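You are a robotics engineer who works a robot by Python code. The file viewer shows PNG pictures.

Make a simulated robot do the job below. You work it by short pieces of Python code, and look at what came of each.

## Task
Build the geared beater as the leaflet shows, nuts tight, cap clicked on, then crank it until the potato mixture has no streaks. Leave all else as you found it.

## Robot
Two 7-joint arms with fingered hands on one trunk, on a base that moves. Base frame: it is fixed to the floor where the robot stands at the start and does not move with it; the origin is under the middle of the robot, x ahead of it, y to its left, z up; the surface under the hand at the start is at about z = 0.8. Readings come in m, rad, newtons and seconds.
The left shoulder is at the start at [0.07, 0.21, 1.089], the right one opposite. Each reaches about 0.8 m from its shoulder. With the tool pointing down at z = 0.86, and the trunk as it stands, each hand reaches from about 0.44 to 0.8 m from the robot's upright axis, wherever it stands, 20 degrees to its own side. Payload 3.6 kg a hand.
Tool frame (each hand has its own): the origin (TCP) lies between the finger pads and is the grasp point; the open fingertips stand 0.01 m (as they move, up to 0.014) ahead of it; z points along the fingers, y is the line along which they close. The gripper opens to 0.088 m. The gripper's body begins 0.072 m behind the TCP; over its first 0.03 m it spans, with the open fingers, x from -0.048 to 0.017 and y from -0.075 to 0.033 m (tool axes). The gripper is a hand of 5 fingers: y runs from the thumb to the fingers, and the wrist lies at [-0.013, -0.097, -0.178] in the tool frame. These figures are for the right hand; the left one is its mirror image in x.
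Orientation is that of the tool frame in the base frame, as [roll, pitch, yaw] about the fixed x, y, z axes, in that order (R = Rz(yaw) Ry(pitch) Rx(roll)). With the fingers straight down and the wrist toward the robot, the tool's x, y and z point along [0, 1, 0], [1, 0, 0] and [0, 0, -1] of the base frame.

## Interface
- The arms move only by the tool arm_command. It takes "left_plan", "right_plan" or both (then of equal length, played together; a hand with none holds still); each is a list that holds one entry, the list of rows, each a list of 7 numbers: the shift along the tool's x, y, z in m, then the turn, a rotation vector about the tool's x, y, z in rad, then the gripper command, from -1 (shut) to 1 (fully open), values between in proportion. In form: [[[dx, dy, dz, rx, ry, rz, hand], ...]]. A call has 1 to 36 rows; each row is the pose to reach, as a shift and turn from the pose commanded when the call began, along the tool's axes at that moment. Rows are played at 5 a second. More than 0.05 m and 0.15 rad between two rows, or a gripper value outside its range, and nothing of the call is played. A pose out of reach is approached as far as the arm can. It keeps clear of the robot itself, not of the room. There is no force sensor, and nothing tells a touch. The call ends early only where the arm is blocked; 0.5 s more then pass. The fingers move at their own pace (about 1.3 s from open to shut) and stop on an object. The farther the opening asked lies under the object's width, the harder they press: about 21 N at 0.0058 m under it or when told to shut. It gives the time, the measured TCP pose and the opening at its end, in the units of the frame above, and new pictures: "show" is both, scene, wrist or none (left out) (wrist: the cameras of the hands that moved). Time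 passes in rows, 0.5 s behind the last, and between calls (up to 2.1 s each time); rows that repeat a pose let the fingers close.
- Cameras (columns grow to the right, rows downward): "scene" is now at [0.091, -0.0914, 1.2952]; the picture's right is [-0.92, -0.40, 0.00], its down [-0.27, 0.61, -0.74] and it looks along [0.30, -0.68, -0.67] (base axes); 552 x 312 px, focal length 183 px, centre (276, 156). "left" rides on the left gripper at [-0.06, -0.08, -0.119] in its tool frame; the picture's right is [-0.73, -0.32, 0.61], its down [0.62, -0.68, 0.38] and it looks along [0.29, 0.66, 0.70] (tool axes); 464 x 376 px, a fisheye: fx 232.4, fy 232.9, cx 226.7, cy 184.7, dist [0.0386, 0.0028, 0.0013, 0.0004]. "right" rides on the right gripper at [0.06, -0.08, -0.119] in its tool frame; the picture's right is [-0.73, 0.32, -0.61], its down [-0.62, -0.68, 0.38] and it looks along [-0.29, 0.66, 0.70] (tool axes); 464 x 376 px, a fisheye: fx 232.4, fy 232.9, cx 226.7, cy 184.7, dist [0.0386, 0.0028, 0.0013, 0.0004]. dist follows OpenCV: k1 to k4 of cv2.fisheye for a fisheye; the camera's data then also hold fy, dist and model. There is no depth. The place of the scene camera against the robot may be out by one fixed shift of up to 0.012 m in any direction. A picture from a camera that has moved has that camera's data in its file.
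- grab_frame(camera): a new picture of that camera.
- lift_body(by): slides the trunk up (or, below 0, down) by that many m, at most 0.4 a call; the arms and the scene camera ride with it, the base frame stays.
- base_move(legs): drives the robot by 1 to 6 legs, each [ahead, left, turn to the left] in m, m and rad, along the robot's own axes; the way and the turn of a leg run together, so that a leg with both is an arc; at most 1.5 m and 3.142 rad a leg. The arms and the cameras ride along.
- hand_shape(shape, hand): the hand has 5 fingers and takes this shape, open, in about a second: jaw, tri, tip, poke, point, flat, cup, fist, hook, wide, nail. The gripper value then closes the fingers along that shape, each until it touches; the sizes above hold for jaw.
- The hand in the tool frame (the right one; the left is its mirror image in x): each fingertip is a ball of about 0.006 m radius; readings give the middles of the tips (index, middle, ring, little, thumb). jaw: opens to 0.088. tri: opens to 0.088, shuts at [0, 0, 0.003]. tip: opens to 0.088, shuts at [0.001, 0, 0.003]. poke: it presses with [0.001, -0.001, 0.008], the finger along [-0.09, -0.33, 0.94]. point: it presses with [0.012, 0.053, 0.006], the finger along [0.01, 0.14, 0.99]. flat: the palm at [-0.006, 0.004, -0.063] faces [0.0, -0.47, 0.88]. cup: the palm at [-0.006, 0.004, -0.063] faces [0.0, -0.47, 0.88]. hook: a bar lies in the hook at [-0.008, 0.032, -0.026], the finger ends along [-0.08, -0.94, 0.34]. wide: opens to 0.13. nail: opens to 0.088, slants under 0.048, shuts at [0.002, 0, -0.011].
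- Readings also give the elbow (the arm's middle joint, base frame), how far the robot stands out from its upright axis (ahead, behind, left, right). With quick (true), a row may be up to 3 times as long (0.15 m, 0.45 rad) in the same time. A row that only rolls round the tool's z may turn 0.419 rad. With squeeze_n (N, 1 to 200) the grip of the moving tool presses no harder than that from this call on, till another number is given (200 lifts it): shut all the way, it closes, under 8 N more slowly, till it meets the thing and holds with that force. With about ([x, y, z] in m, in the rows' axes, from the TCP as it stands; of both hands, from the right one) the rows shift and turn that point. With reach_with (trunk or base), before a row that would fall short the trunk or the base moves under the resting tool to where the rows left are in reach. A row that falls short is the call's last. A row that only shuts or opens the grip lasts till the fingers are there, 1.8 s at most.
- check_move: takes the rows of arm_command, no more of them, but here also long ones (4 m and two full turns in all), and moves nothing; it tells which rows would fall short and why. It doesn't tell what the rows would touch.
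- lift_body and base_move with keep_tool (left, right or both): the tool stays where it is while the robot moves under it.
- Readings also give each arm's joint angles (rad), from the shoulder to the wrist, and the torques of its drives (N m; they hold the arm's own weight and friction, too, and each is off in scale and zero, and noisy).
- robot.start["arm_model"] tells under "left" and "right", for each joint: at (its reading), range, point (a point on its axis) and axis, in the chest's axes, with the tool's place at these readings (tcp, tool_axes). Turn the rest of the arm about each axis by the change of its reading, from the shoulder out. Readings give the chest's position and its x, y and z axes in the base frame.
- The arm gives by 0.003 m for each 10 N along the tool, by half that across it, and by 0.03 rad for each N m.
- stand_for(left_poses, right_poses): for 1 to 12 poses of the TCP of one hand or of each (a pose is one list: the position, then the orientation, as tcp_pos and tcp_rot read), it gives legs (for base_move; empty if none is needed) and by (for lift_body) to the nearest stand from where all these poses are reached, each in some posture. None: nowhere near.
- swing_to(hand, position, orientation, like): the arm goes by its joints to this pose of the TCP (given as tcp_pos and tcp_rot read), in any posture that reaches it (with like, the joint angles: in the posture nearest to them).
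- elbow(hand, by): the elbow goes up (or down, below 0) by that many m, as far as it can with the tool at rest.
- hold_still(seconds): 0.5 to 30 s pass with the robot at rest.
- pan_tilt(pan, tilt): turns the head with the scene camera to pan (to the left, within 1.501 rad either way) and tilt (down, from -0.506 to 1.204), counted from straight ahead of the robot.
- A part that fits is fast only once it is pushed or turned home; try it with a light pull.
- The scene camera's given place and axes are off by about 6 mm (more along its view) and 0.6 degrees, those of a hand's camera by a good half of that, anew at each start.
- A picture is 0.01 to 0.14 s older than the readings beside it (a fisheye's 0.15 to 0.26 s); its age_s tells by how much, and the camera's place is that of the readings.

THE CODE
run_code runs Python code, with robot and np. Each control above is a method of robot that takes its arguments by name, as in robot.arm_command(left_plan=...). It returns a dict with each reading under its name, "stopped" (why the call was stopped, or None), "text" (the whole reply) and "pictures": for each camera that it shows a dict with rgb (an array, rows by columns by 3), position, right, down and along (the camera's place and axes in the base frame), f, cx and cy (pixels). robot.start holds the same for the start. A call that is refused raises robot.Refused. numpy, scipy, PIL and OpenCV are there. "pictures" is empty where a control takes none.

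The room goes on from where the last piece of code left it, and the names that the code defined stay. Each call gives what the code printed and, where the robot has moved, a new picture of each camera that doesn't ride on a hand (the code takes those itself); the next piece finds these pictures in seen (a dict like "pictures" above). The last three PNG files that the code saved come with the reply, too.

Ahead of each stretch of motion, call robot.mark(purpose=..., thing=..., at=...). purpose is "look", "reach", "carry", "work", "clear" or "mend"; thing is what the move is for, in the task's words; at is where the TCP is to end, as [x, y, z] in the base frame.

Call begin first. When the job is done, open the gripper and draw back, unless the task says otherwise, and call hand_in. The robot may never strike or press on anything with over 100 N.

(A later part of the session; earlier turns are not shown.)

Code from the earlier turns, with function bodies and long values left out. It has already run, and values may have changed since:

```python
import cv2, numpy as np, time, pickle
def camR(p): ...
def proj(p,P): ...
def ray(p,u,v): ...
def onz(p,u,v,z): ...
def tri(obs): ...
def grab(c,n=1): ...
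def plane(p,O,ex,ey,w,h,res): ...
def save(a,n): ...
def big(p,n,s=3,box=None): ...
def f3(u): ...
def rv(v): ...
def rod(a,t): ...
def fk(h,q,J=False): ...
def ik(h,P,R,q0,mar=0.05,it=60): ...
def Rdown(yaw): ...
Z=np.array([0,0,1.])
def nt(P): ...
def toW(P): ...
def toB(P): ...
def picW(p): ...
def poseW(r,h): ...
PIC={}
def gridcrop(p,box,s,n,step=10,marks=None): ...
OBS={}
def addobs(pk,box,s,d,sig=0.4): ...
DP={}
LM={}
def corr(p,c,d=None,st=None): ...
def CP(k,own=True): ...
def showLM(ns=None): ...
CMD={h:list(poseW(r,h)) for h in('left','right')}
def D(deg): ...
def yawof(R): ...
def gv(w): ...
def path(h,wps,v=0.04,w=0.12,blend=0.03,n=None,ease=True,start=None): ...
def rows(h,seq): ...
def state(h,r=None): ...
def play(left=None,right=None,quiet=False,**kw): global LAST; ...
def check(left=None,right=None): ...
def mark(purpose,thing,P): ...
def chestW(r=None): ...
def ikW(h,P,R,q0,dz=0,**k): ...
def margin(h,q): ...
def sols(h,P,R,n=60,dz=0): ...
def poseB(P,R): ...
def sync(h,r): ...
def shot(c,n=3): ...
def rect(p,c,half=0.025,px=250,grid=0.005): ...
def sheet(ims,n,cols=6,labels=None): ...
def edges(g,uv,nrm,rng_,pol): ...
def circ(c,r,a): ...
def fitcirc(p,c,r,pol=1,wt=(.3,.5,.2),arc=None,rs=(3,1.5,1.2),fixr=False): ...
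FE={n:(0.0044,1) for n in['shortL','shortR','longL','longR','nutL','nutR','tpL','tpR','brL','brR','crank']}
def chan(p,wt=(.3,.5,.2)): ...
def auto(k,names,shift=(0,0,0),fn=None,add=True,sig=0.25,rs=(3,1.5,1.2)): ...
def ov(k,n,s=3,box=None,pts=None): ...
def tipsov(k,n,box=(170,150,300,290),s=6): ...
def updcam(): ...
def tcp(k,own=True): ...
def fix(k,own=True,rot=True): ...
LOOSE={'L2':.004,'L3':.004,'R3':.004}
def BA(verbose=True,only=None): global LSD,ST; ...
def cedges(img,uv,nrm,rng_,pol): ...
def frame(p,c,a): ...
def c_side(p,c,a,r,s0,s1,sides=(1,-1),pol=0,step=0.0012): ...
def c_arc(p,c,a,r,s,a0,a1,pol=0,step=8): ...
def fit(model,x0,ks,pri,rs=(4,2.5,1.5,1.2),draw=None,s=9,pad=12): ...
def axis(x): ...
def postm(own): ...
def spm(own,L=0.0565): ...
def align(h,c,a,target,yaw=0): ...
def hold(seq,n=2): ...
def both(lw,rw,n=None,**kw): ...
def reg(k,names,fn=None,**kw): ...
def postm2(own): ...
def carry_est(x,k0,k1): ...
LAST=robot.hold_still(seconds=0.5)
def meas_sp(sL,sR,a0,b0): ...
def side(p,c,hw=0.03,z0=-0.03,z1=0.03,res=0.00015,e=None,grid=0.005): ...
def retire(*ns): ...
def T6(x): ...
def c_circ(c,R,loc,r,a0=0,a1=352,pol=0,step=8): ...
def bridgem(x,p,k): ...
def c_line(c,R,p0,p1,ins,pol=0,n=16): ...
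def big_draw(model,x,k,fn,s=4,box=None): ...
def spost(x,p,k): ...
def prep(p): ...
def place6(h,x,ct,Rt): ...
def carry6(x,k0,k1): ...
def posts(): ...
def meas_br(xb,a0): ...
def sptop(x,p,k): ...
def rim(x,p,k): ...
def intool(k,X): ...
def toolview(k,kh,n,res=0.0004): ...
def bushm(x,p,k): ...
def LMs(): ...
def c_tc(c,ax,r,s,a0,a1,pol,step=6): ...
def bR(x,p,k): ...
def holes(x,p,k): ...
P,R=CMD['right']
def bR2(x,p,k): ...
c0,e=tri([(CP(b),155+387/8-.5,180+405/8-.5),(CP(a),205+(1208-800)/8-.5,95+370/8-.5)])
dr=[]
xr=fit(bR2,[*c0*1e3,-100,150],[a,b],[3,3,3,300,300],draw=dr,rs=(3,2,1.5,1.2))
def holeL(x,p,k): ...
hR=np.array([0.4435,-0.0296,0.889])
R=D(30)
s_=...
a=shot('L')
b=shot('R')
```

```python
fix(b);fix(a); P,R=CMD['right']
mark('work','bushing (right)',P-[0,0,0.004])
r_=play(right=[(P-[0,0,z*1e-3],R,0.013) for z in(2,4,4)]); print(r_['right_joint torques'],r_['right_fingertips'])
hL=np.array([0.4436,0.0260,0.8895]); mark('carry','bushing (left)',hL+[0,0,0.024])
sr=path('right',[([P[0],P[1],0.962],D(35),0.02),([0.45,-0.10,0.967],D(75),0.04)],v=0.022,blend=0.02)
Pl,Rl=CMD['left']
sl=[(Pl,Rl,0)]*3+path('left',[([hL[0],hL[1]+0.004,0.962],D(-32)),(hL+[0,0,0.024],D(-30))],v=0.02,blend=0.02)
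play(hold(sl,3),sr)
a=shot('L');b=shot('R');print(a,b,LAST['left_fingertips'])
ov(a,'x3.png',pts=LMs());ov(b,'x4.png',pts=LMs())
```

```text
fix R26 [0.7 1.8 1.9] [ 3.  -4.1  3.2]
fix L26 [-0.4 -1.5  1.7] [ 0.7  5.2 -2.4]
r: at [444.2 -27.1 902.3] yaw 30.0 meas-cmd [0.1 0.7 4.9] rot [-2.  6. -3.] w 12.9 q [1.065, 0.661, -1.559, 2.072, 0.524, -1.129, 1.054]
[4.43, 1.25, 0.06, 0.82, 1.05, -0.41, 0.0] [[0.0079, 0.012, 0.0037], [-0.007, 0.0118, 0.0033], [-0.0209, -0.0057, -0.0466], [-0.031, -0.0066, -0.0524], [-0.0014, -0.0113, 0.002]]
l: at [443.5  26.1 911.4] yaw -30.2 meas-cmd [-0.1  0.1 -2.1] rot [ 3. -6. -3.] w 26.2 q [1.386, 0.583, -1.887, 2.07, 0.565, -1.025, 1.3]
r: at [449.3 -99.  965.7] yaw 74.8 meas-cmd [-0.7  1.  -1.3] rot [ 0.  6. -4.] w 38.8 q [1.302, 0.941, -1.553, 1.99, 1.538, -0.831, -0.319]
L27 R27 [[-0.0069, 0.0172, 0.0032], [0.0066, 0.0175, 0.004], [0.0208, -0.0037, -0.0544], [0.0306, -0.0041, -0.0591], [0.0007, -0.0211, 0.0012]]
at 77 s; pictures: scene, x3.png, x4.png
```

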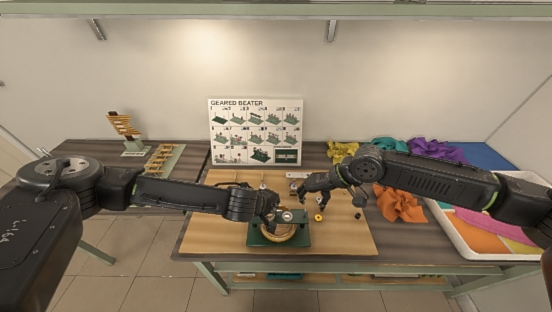

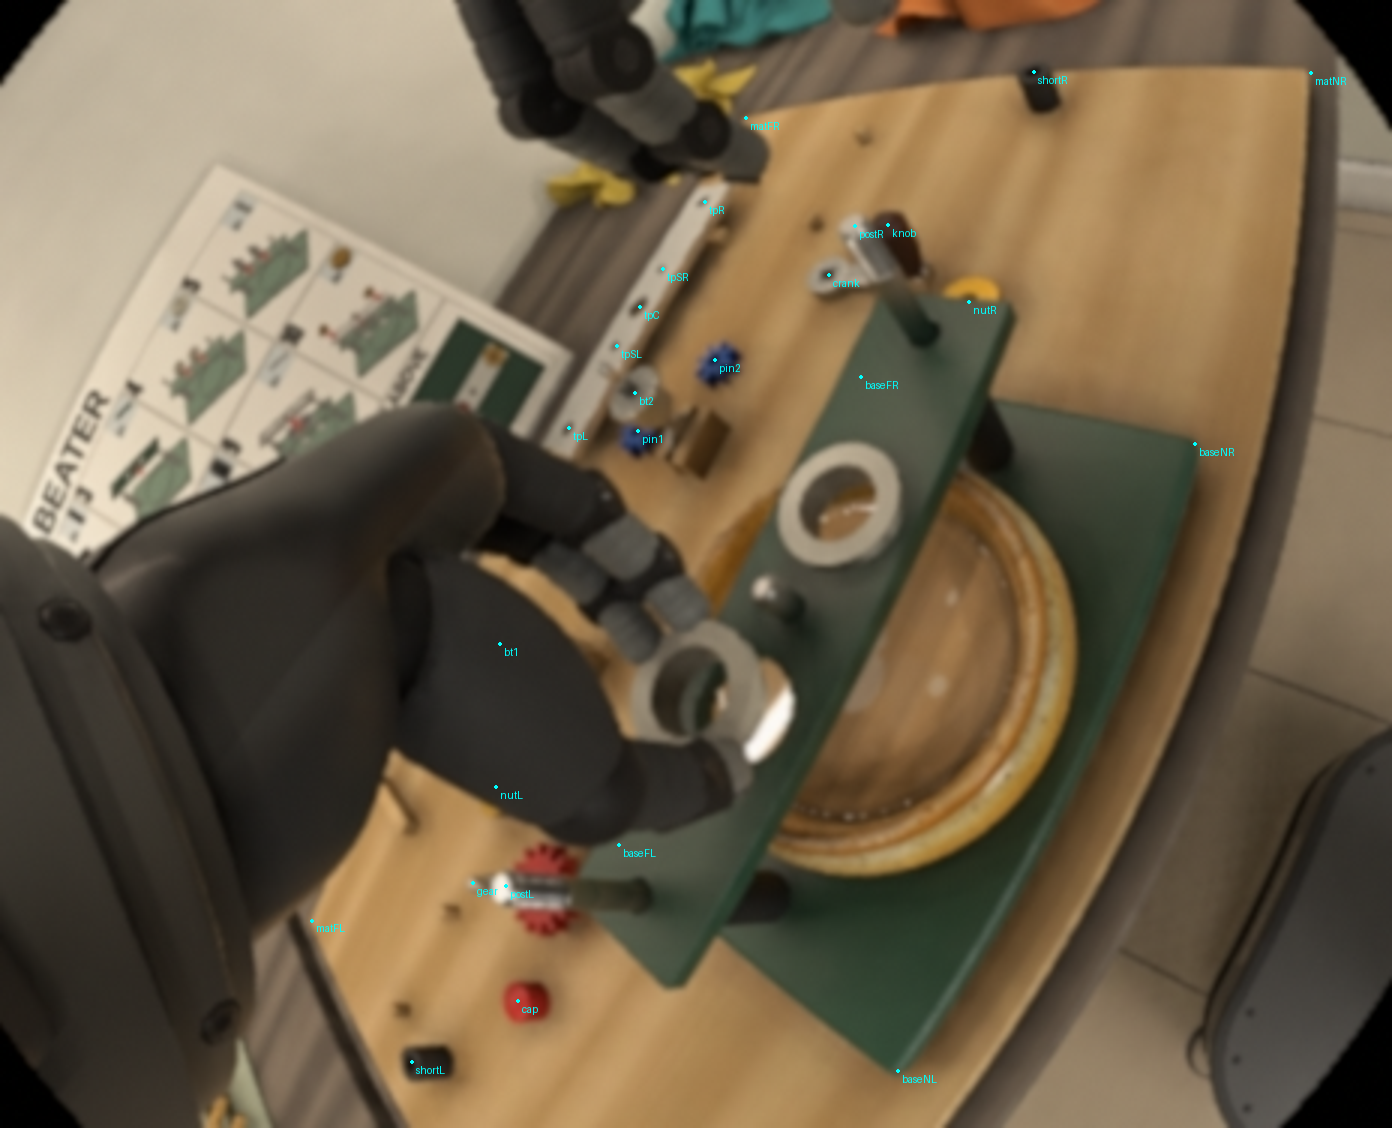

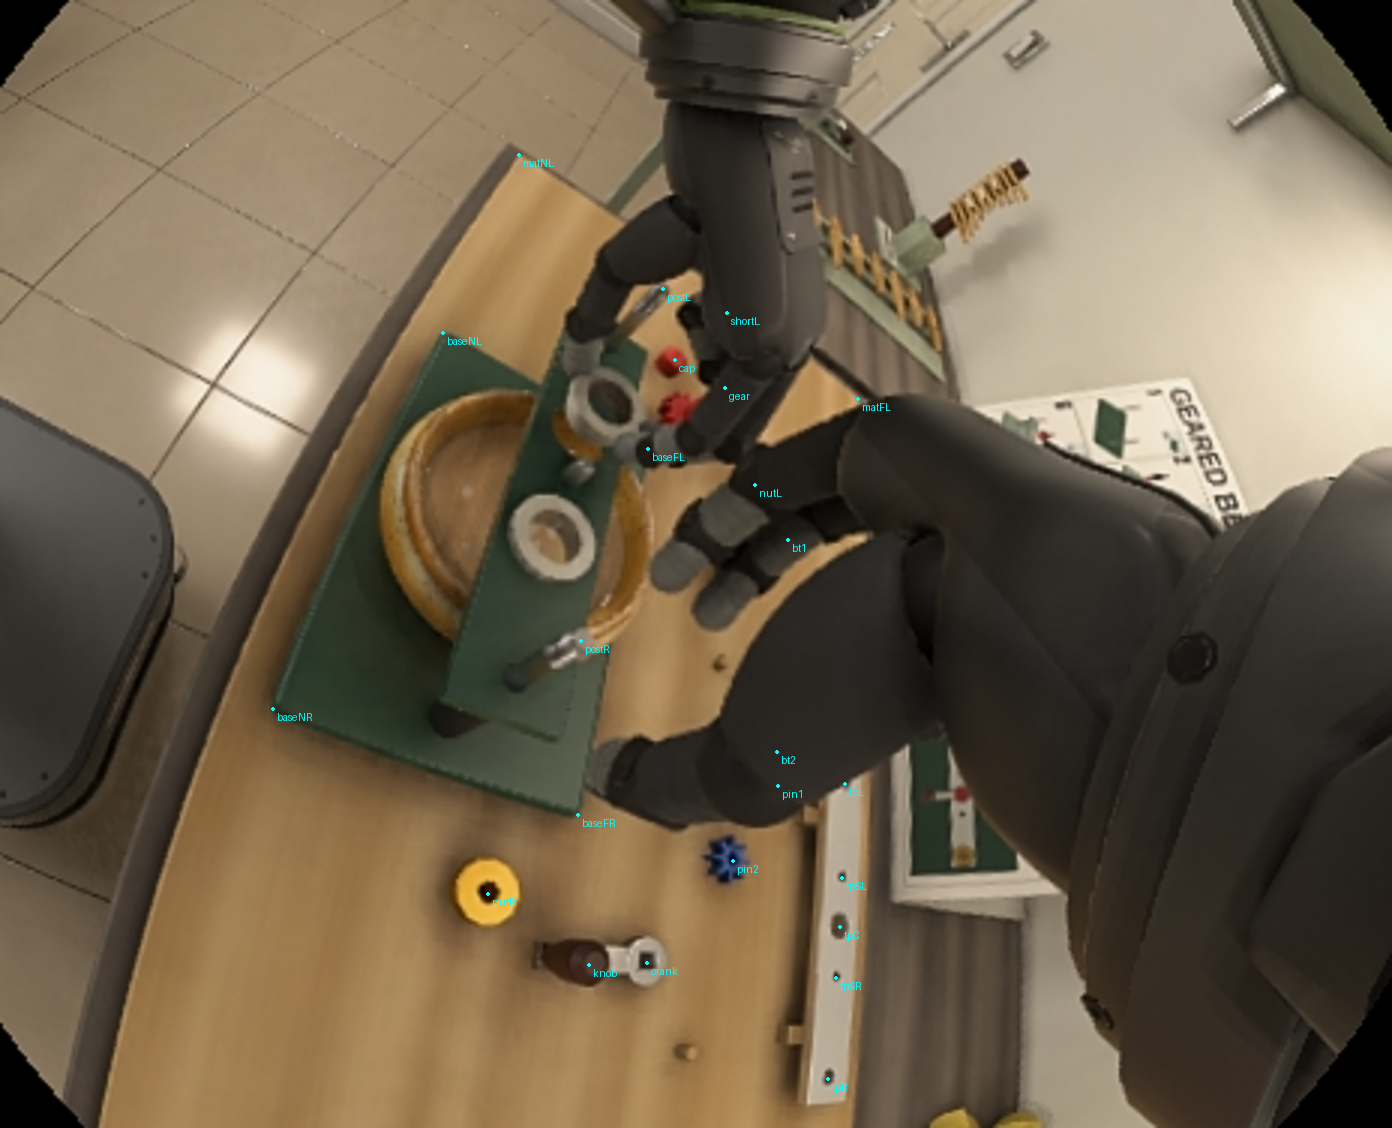

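```python
FE['cap']=(0.0083,1)
reg(a,['tpR','tpC','tpL','crank','pin2','shortL','shortR']); reg(b,['nutR','crank','pin2','tpSL','tpC','tpSR','tpR'])
def seat(x,p,k):
    c=x[:3]*1e-3; ax=axis(x[3:5])
    return c_arc(p,c,ax,.0106,0,0,354,0,6)+c_arc(p,c,ax,.01645,0,95,265,-1,6)+c_arc(p,c,ax,.01645,-x[5]*1e-3,-70,70,-1,6)
c0,e=tri([(CP(a),f3(838),f3(502)),(CP(b),f3(553),f3(535))]); print(c0,e)
dr=[]; xs=fit(seat,[*c0*1e3,0,0,3],[a,b],[3,3,3,100,100,2],draw=dr,rs=(2.5,1.5,1.2))
def bL(x,p,k):
    c=x[:3]*1e-3; ax=axis(x[3:5])
    if k[0]=='L': return c_tc(c,ax,10.6,0,-170,50,0)+c_tc(c,ax,16.45,0,-125,-70,0)+c_tc(c,ax,16.45,0,20,55,0)+c_tc(c,ax,10.6,-12,-60,20,0)
    return c_tc(c,ax,10.6,0,-200,90,0)+c_tc(c,ax,16.45,0,10,100,0)+c_tc(c,ax,13.2,-12,-170,-70,0)
c0,e=tri([(CP(a),f3(689),f3(688)),(CP(b),f3(613),f3(402))]); print(c0,e)
xl=fit(bL,[*c0*1e3,0,0],[a,b],[3,3,3,300,300],draw=dr,rs=(3,2,1.5,1.2))
def holeL2(x,p,k):
    c=x[:3]*1e-3
    if k[0]=='L': return c_tc(c,Z,x[3],0,140,255,-1)
    return c_tc(c,Z,x[3],0,190,290,-1)
xh=fit(holeL2,[xs[0]+.1,xs[1]+54.8,889.8,13.8],[a,b],[1,1,.5,.2],draw=dr,rs=(2,1.5,1.2))
sheet(dr,'h10.png',3)
```

```text
reg L27 7 [ 0.1 -0.2 -0.9 -0.9  0.2 -1.2] rms 0.10 []
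reg R27 7 [-0.2 -0.6  0.1 -0.5 -0.1 -0.1] rms 0.07 []
[ 0.4422 -0.0294  0.8939] [array([0., 0.]), array([0., 0.])]
  x [442.85 -29.26 893.98   4.19   0.75  -0.05] sd [0.08 0.05 0.11 8.05 6.98 0.2 ] med 0.10 n 224/225
[0.4439 0.0262 0.9113] [array([-1.2, -0.2]), array([-0.7,  0.2])]
  x [443.55  26.59 910.93   9.94 -42.58] sd [0.13 0.08 0.15 8.94 9.56] med 0.13 n 139/141
  x [443.22  25.8  890.13  13.73] sd [0.28 0.19 0.33 0.18] med 0.16 n 35/37
at 77 s; pictures: h10.png
```

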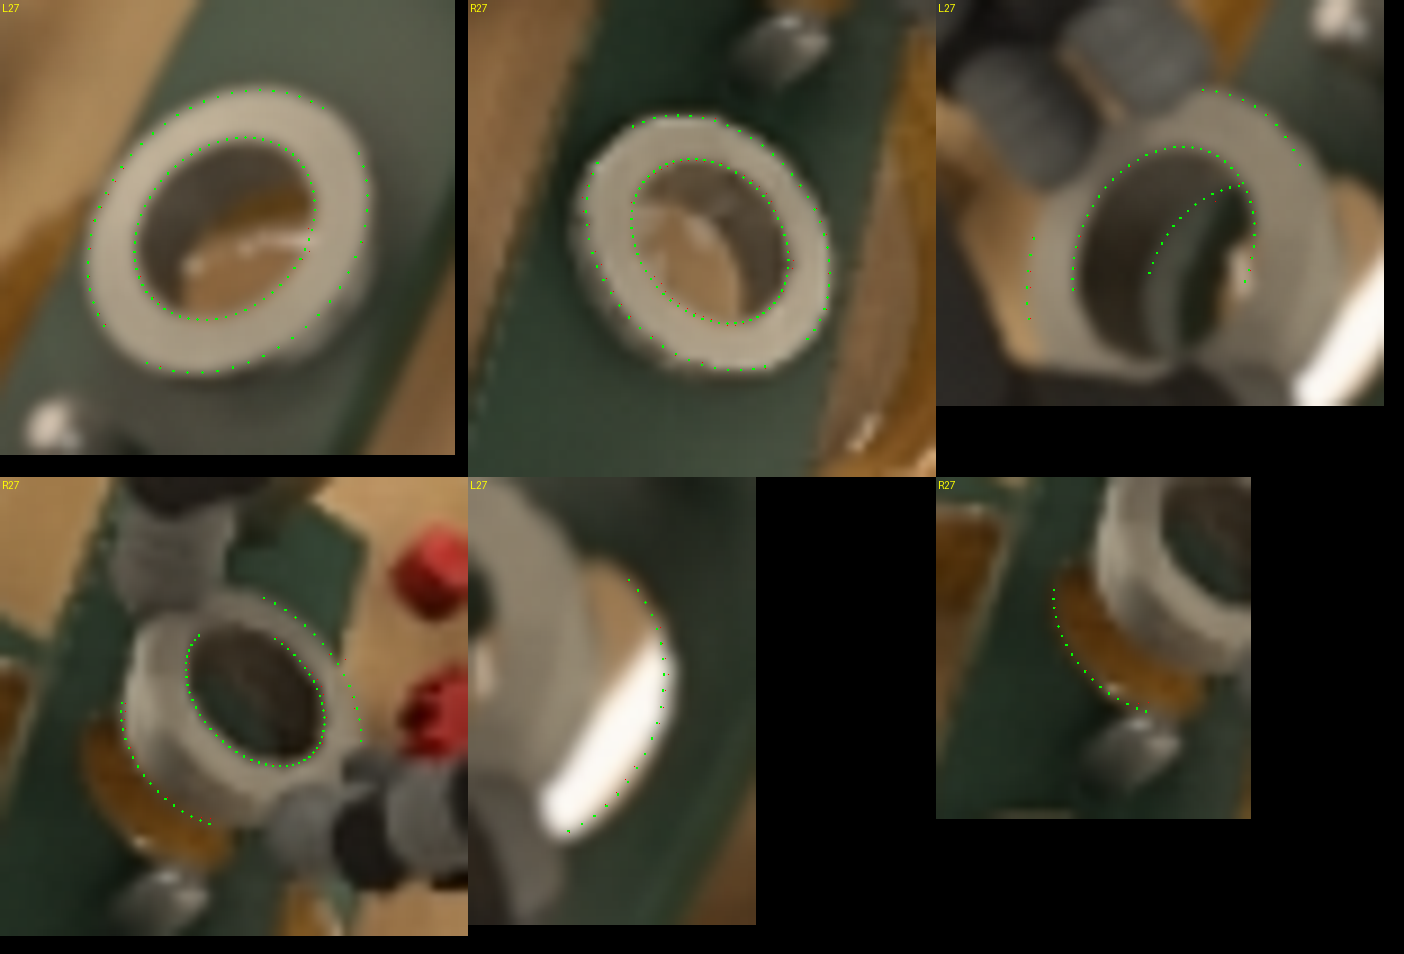

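```python
LM['bsR']=xs[:3]*1e-3; FE['bsR']=(.0104,1)
for k in(a,b): OBS[(k,'bsR')]=(*proj(CP(k),LM['bsR']),.25)
hL=np.array([0.4432,0.0257,0.890]); fix(a); ax=axis(xl[3:5]); ax/=np.linalg.norm(ax)
t1=align('left',xl[:3]*1e-3-ax*.012,ax,hL+[0,0,0.002])
play(left=hold(path('left',[t1],n=3),3))
def mL(xl,a0,b0):
    a=shot('L');b=shot('R');print(a,b,LAST['left_fingertips']); DP[b]=DP[b0].copy()
    reg(a,['tpR','tpC','tpL','crank','pin2','shortL','shortR','bsR']); reg(b,['nutR','crank','pin2','tpSL','tpC','tpSR','tpR','bsR'])
    dr=[]; xl=fit(bL,carry_est(xl,a0,a),[a,b],[3,3,3,300,300],draw=dr,rs=(3,2,1.5,1.2)); sheet(dr,'mL%s.png'%a)
    ax=axis(xl[3:5]); ax/=np.linalg.norm(ax); off=xl[:3]-ax*12-hL*1e3; print('bottom-hole',off); return xl,off,a,b
xl,off,a,b=mL(xl,a,b)
```

```text
fix L27 [ 0.1 -0.1 -2.7] [ 2.3 -5.3 -2.1]
l: at [442.9  24.5 903.7] yaw -30.0 meas-cmd [-0.5 -0.5 -0.2] rot [-2.  1.  1.] w 25.6 q [1.354, 0.597, -1.897, 2.063, 0.499, -0.976, 1.337]
L28 R28 [[-0.0069, 0.0172, 0.0032], [0.0066, 0.0175, 0.004], [0.0208, -0.0037, -0.0544], [0.0306, -0.0041, -0.0591], [-0.0002, -0.0213, 0.0037]]
reg L28 8 [ 0.4 -1.1 -1.2 -0.9  0.   0.8] rms 0.06 []
reg R28 7 [-0.4 -0.6 -0.  -0.5 -0.6  0. ] rms 0.05 []
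  x [442.57  25.09 903.35 -35.63  18.27] sd [0.13 0.08 0.15 8.48 9.05] med 0.10 n 137/140
bottom-hole [-0.2022 -0.8262  1.3583]
at 79 s; pictures: scene, mLL28.png
```

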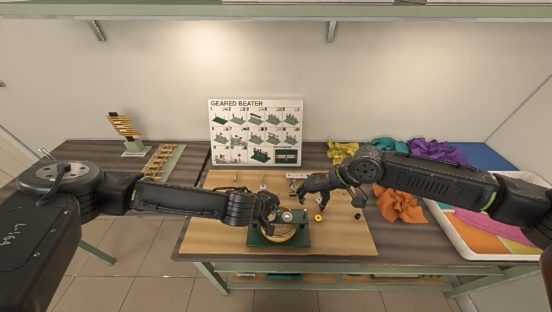

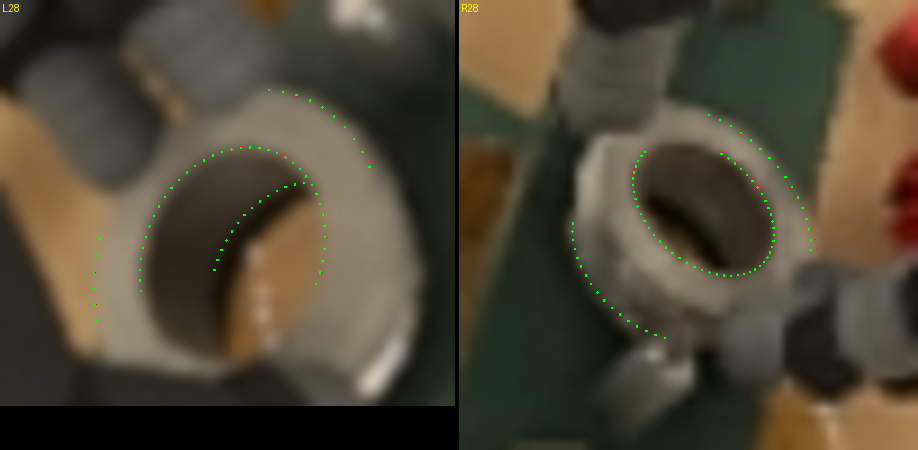

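```python
fix(a); P,R=CMD['left']; d=np.array([0.2,0.7,0])*1e-3
mark('work','bushing (left)',P+d-[0,0,.0045])
play(left=[(P+d+[0,0,-z*1e-3],R,0) for z in(0.2,1.2,2.8,4.5,4.5,4.5)])
xl,off,a,b=mL(xl,a,b)
```

```text
fix L28 [-0.3 -0.5 -0.3] [ 0.7  1.6 -0.1]
l: at [443.   25.7 899.1] yaw -30.0 meas-cmd [-0.3  0.5 -0. ] rot [-2. -1.  1.] w 19.7 q [1.346, 0.599, -1.899, 2.056, 0.489, -0.97, 1.337]
L29 R29 [[-0.0072, 0.0138, 0.0028], [0.0082, 0.0144, 0.003], [0.0208, -0.0037, -0.0544], [0.0306, -0.0041, -0.0591], [0.0001, -0.0156, 0.0021]]
reg L29 8 [-0.4 -0.3  0.2 -1.2  1.2 -1. ] rms 0.12 []
reg R29 7 [ 0.3  0.3 -0.2  0.8 -0.2  0.4] rms 0.07 []
  x [ 441.52   27.34  897.27 -138.19  106.76] sd [ 0.15  0.08  0.17 11.16  9.97] med 0.18 n 114/127
bottom-hole [-0.042   0.3824 -4.5469]
at 81 s; pictures: scene, mLL29.png
```

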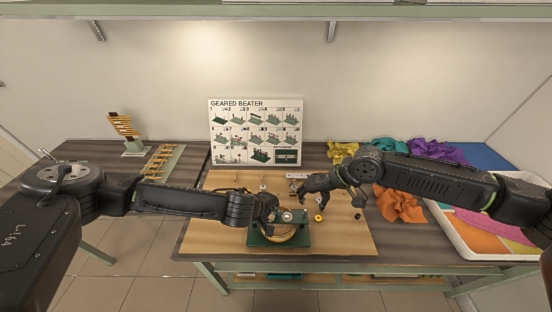

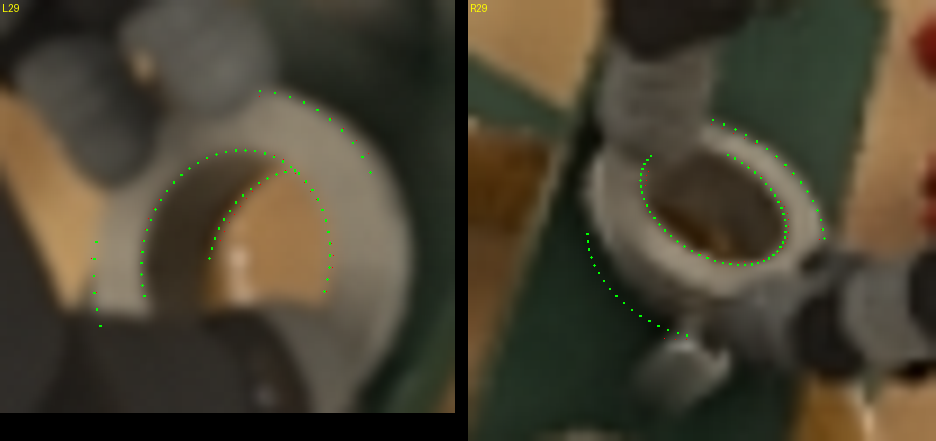

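```python
fix(a); P,R=CMD['left']; R=D(-30); H=lambda z,w:(np.array([hL[0],hL[1],z*1e-3]),R,w)
s_=[(P,CMD['left'][1],0.036),H(906,.036),H(912,.026),H(913,.013),H(912,.013),H(909,.013),H(906,.013),H(903,.013),H(900.5,.013),H(898.5,.013),H(898.5,.013)]
mark('work','bushing (left)',s_[-1][0]); r_=play(left=s_); print(r_['left_joint torques'],r_['left_fingertips'])
a=shot('L');b=shot('R')
sheet([gridcrop(PIC[a],(190,180,290,280),8,None),gridcrop(PIC[b],(150,95,250,195),8,None)],'h11.png',2)
```

```text
fix L29 [-0.3 -0.2  0.5] [ 0.2 -0.5  0.7]
l: at [445.1  26.  902.4] yaw -30.0 meas-cmd [1.9 0.3 3.9] rot [-4.  3.  1.] w 11.7 q [1.363, 0.579, -1.895, 2.044, 0.55, -0.997, 1.302]
[8.61, 1.25, 2.65, 1.49, 0.24, 0.08, -0.02] [[-0.0079, 0.0112, 0.0046], [0.0076, 0.0123, 0.0027], [0.0209, -0.0059, -0.0468], [0.0306, -0.0067, -0.0519], [0.0002, -0.0138, 0.0035]]
at 85 s; pictures: scene, h11.png
```

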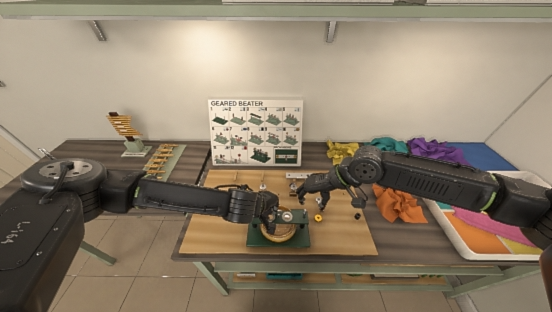

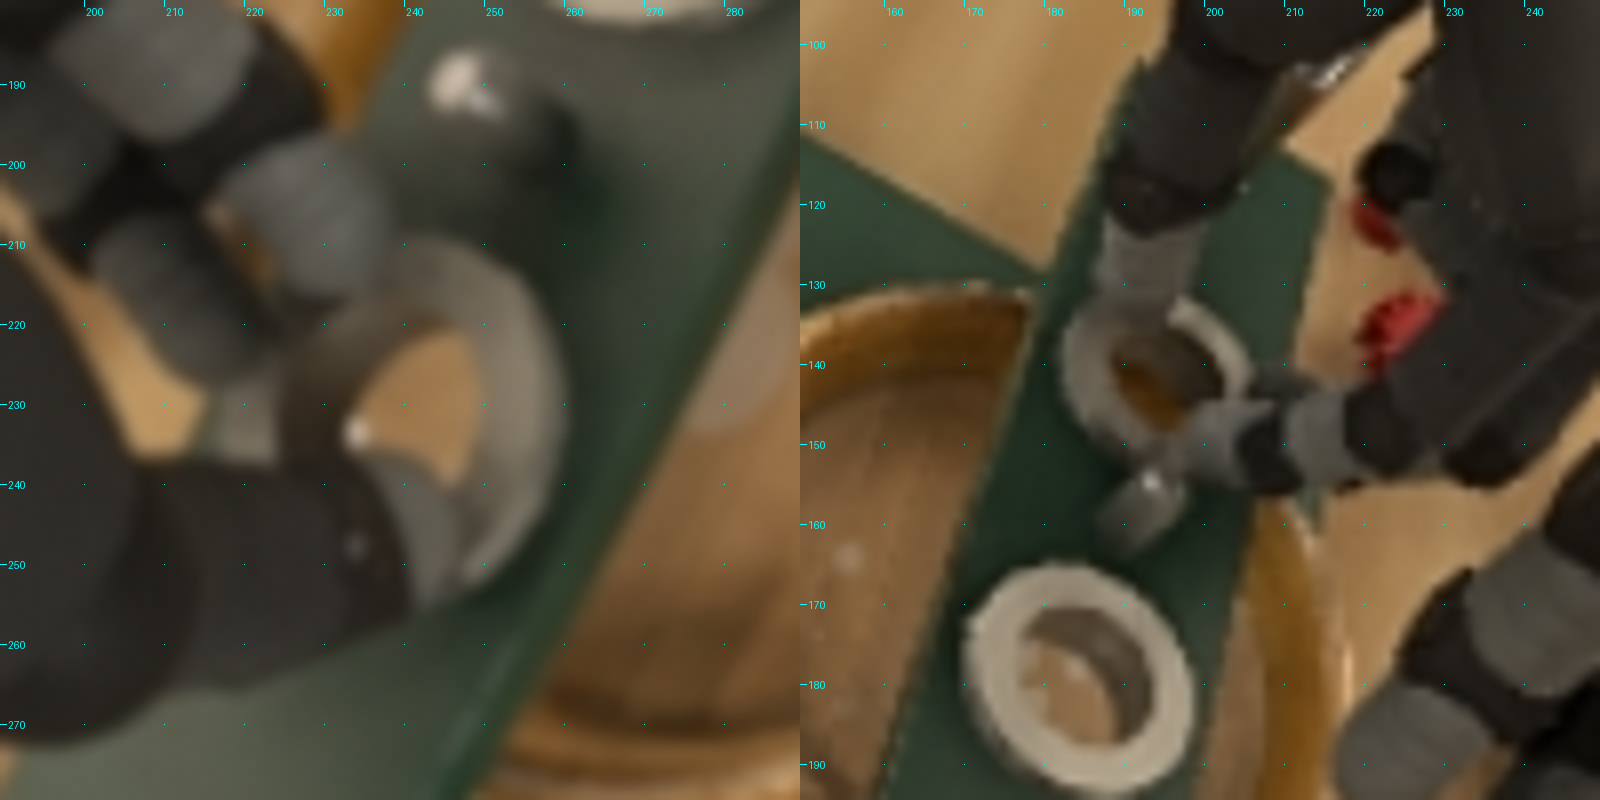

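```python
ims=[];lab=[]
for k,n in[('R27','pin2'),('R6','pin2'),('R3','pin2'),('R4','pin2'),('R2','pin2'),('R3','pin1'),('R4','pin1'),('R2','pin1')]:
    ims.append(rect(CP(k),LM[n],0.016,400)); lab.append(k+n)
for k in['L27','L2','L6','L4']:
    ims.append(rect(CP(k),[*LM['gear'][:2],0.828],0.024,400)); lab.append(k)
sheet(ims,'p1.png',4,lab); showLM(['pin1','pin2','gear'])
```

```text
pin1     [627.  -59.5 821.1] [1.  1.3 2.3]
pin2     [ 599.7 -105.5  821.3] [0.7 0.7 2. ]
gear     [530.3 139.9 864.2] [1.6 0.9 2.8]
at 85 s; pictures: p1.png
```

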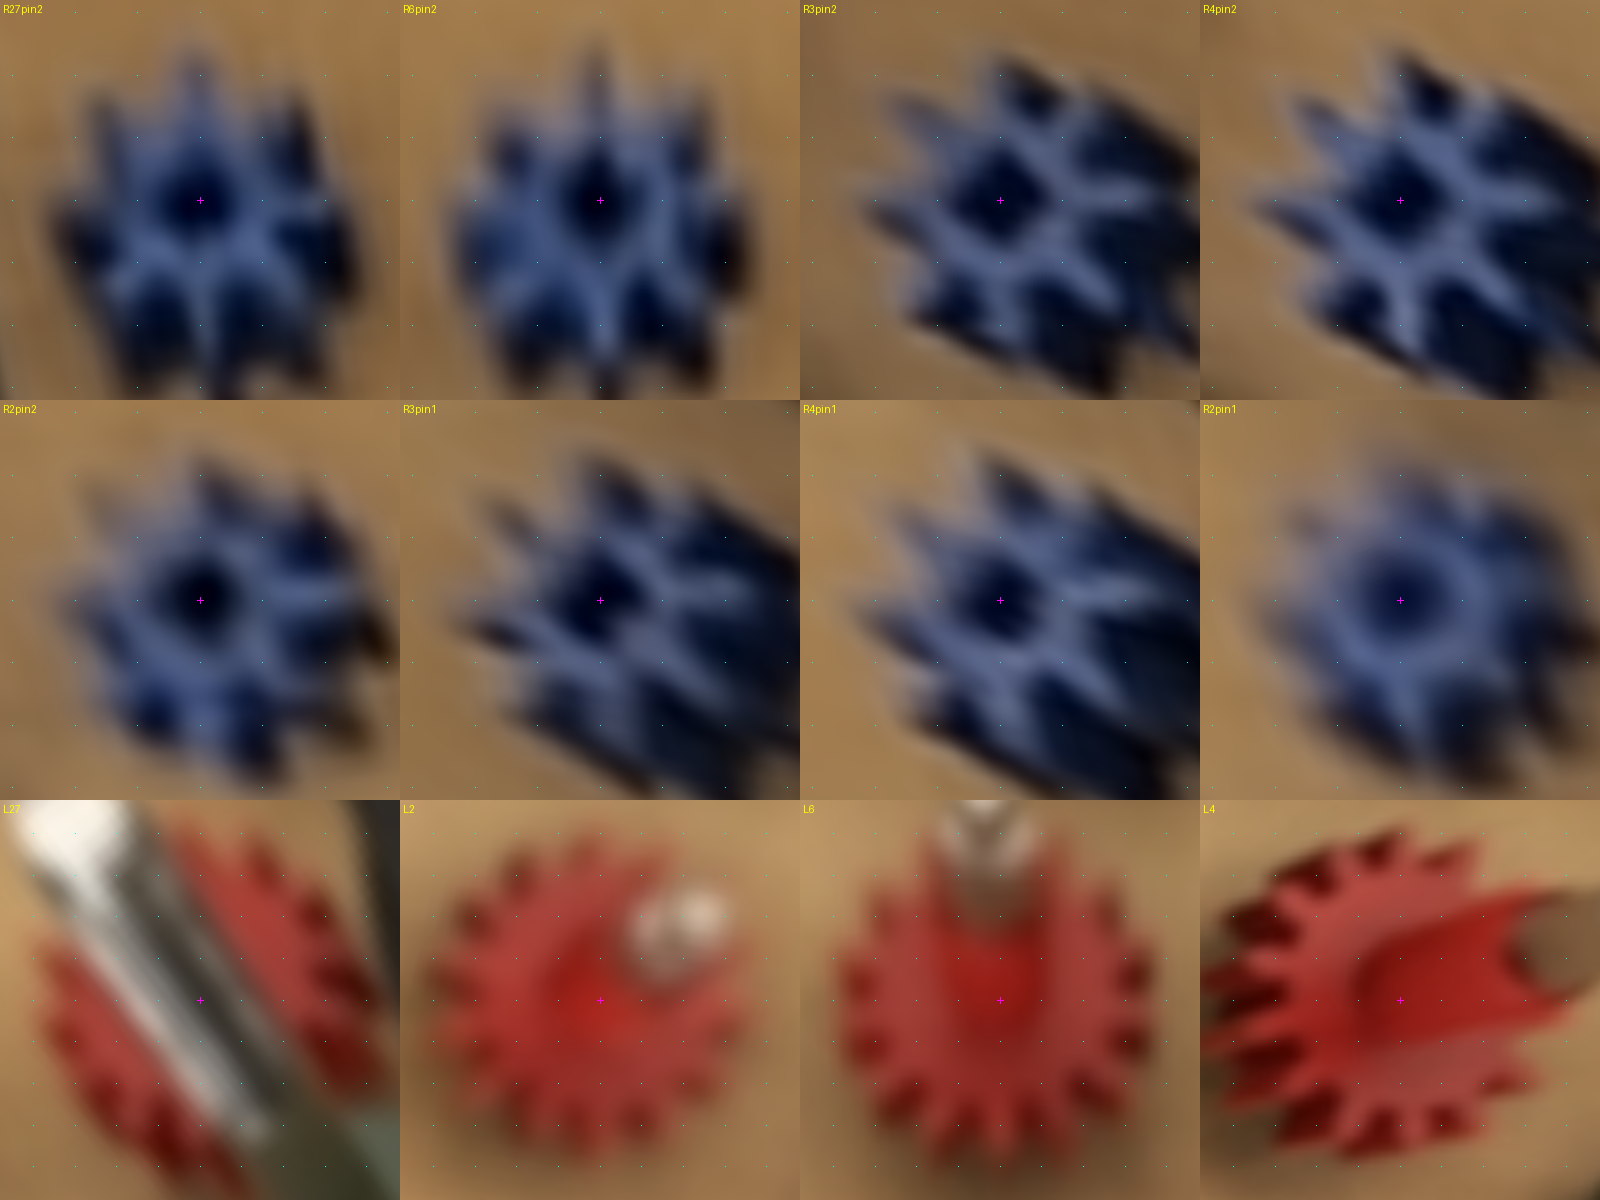

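```python
reg(a,['tpR','tpC','tpL','crank','pin2','shortL','shortR','bsR']); DP[b]=DP['R29'].copy(); reg(b,['nutR','crank','pin2','tpSL','tpC','tpSR','tpR','bsR'])
fix(b); Pl,Rl=CMD['left']
gl=np.array([*LM['bt1'][:2],0.8605]); gr=np.array([*LM['bt2'][:2],0.8605]); print(gl,gr)
mark('reach','beaters',gr)
sl=path('left',[(Pl+[0,0,0.035],D(-30),.02),([0.56,0.059,0.935],D(-30),.04),(gl+[0,0,0.045],),(gl+[0,0,0.01],)],v=0.028,blend=0.02); sl+=path('left',[(gl,)],n=2,start=sl[-1])
sr=path('right',[([0.56,-0.068,0.945],D(38),.04),(gr+[0,0,0.045],D(30)),(gr+[0,0,0.01],)],n=len(sl)-2,blend=0.02); sr+=path('right',[(gr,)],n=2,start=sr[-1])
c=check(sl,sr)
if 'every row is in reach' in c['text']:
    play(hold(sl,2),sr)
    a=shot('L');b=shot('R');print(a,b); ov(a,'x5.png',pts=LMs());ov(b,'x6.png',pts=LMs())
```

```text
reg L30 8 [-1.1  0.3 -0.1  1.2  1.9 -1.2] rms 0.09 []
reg R30 8 [ 1.4 -0.1  0.1  0.3 -2.3  0.3] rms 0.08 []
fix R30 [-2.3  1.1 -1.1] [ 1.5  3.8 -3.9]
[0.5838 0.0591 0.8605] [ 0.584  -0.0608  0.8605]
every row is in reach
left fingertips at the last pose, as now bent (base frame): [[0.447, -0.511, 0.857], [0.46, -0.503, 0.858], [0.458, -0.48, 0.908], [0.465, -0.472, 0.913], [0.437, -0.488, 0.858]]
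right fingertips at the last pose, as now bent (base frame): [[0.429, -0.601, 0.857], [0.431, -0.617, 0.857], [0.402, -0.635, 0.908], [0.403, -0.644, 0.913], [0.379, -0.618, 0.859]]
l: at [585.8  62.5 859.8] yaw -30.1 meas-cmd [ 2.   3.4 -0.7] rot [-0.  2. -2.] w 36.8 q [1.367, 0.457, -1.92, 1.426, 0.897, -0.595, 0.869]
r: at [585.1 -61.1 861.1] yaw 29.9 meas-cmd [ 1.2 -0.3  0.6] rot [-2. -1. -1.] w 39.2 q [1.14, 0.536, -1.569, 1.459, 0.819, -0.761, 0.665]
L31 R31
at 88 s; pictures: scene, x5.png, x6.png
```

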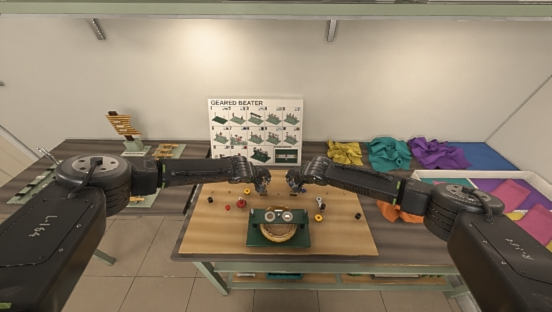

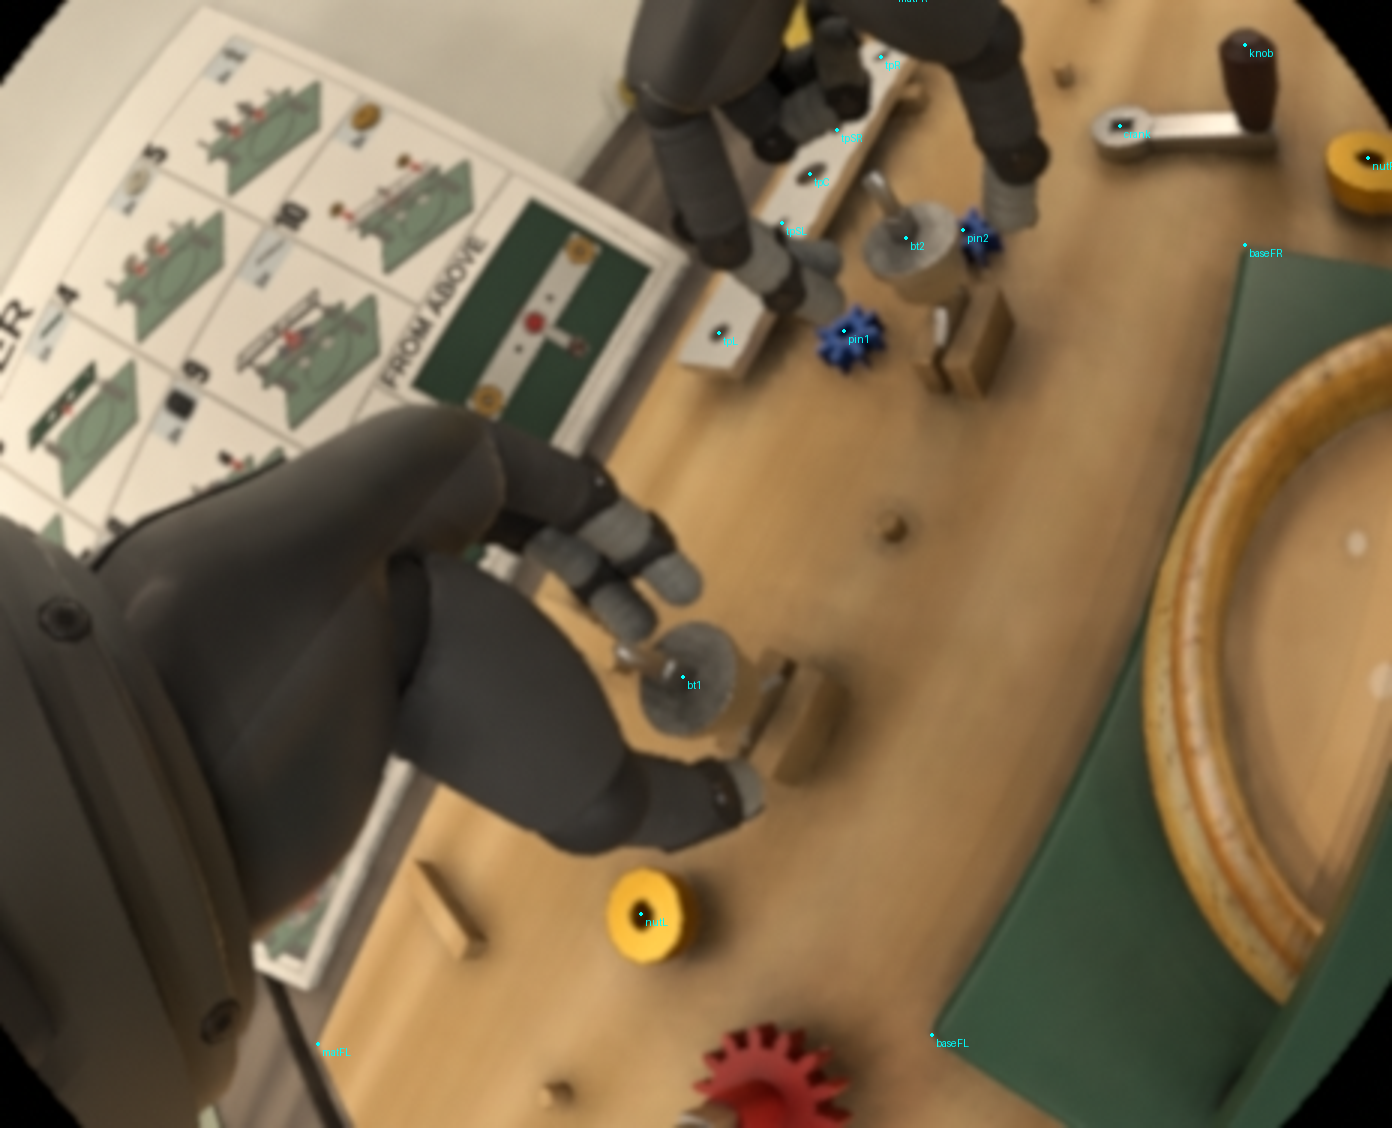

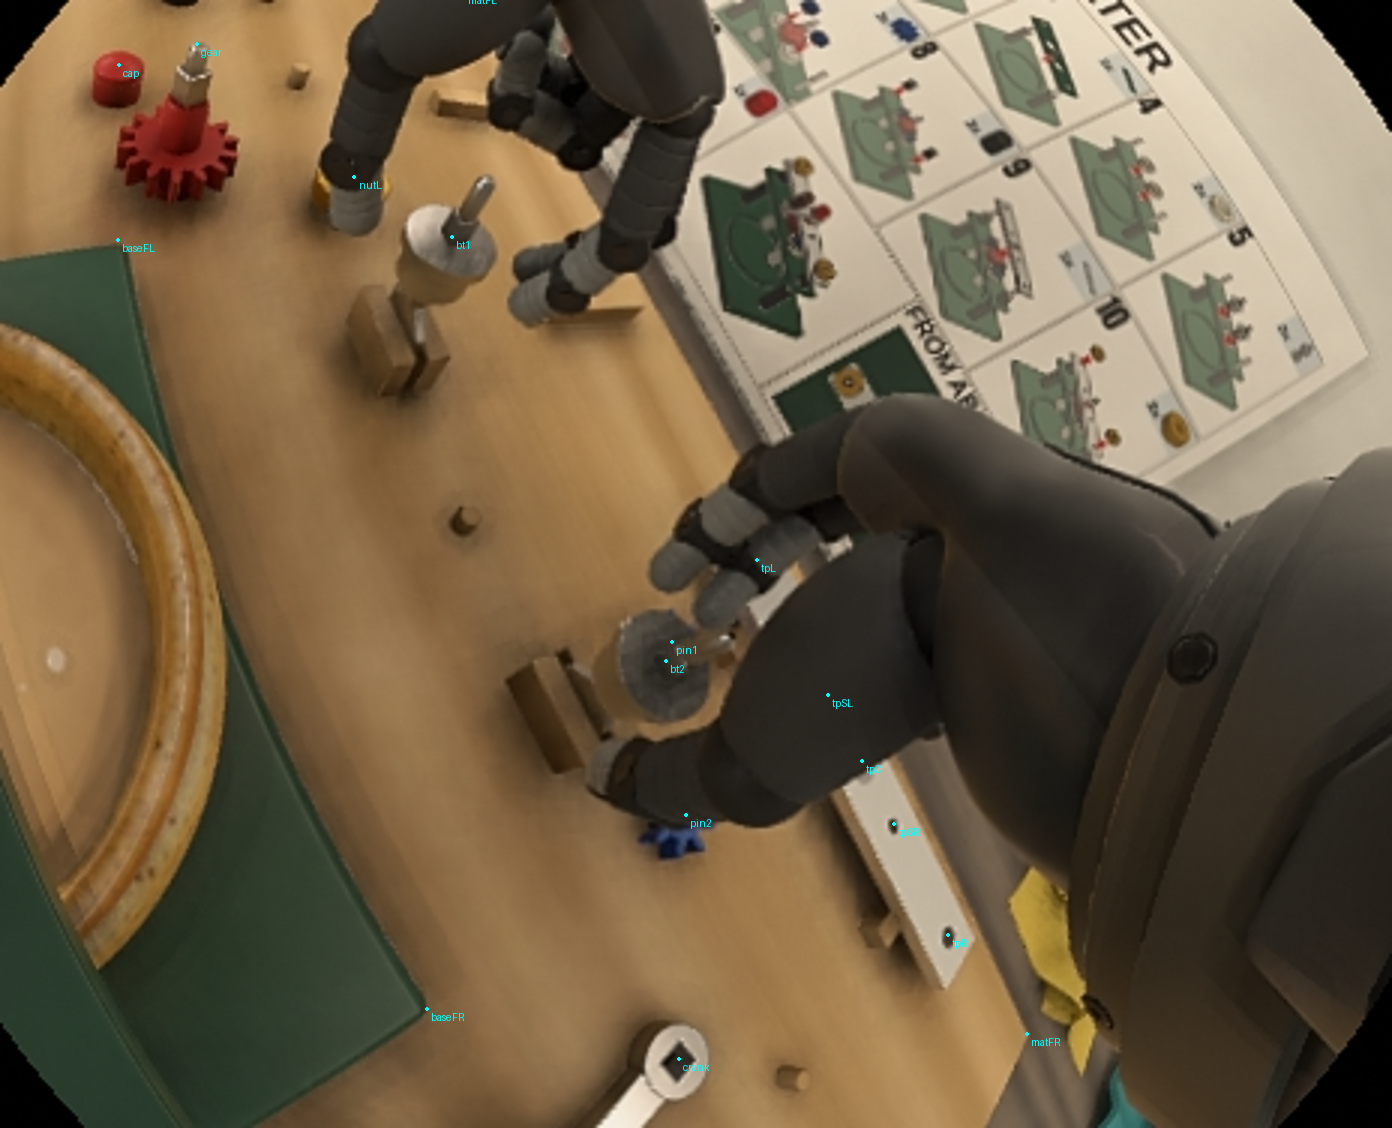

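```python
reg(a,['nutL','tpL','tpC','pin1','crank','nutR','bt1','bt2']); reg(b,['tpSR','tpR','crank','bt1','bt2'])
for k in('R25',): LOOSE[k]=0.003
BA(only=[a,b]); updcam(); showLM(['bt1','bt2','postL','postR','bsR','pin1','pin2','crank'])
sheet([side(CP(b),LM['bt1'],0.03,-0.055,0.03,0.00013),side(CP(a),LM['bt2'],0.03,-0.055,0.03,0.00013),side(CP(b),LM['gear'],0.03,-0.065,0.02,0.00013),side(CP(a),LM['crank']+[-.022,-.002,0],0.04,-0.02,0.04,0.00013,e=[-1,-.1,0])],'q1.png',4)
for k,n in((a,'bt1'),(b,'bt2')): print(k,tcp(k)[0]*1e3,intool(k,LM[n]))
```

```text
reg L31 6 [ 0.8 -0.2 -0.1  0.   0.4  0.3] rms 0.08 []
reg R31 2 [ 0.6  0.3 -0.1  0.5 -0.3  0.5] rms 0.11 []
L [ 0.6 -0.7  0.9 -5.5  9.5 -0.5] +- [1.1 0.9 1.3 1.2 1.1 1.1]
R [ 0.1  2.6 -4.8 -2.4  5.8 -1.1] +- [1.2 0.8 1.3 1.3 1.2 1.2]
L31 6 rms 0.06 [ 0.5 -0.2  0.1 -0.1  0.2  0.5] []
R31 2 rms 0.05 [ 0.2  0.2 -0.1  0.2 -0.1  0.2] []
bt1      [582.8  59.5 864.6] [0.4 0.4 1.8]
bt2      [583.  -60.3 864.5] [0.5 0.6 1.8]
postL    [443.3  81.3 932.7] [0.5 0.5 1.8]
postR    [443.  -82.6 932.7] [0.5 0.5 1.8]
bsR      [442.  -28.7 894.3] [0.4 0.4 1.8]
pin1     [625.9 -59.  821.6] [0.5 0.5 1.8]
pin2     [ 598.8 -104.9  821.8] [0.5 0.5 1.8]
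crank    [ 556.2 -159.9  821.2] [0.5 0.5 1.8]
L31 [585.2829  60.8176 860.4007] [-2.4 -1.5 -4.2]
R31 [585.0167 -61.6626 860.9341] [ 2.2 -1.  -3.6]
at 88 s; pictures: none, as the robot has not moved
```

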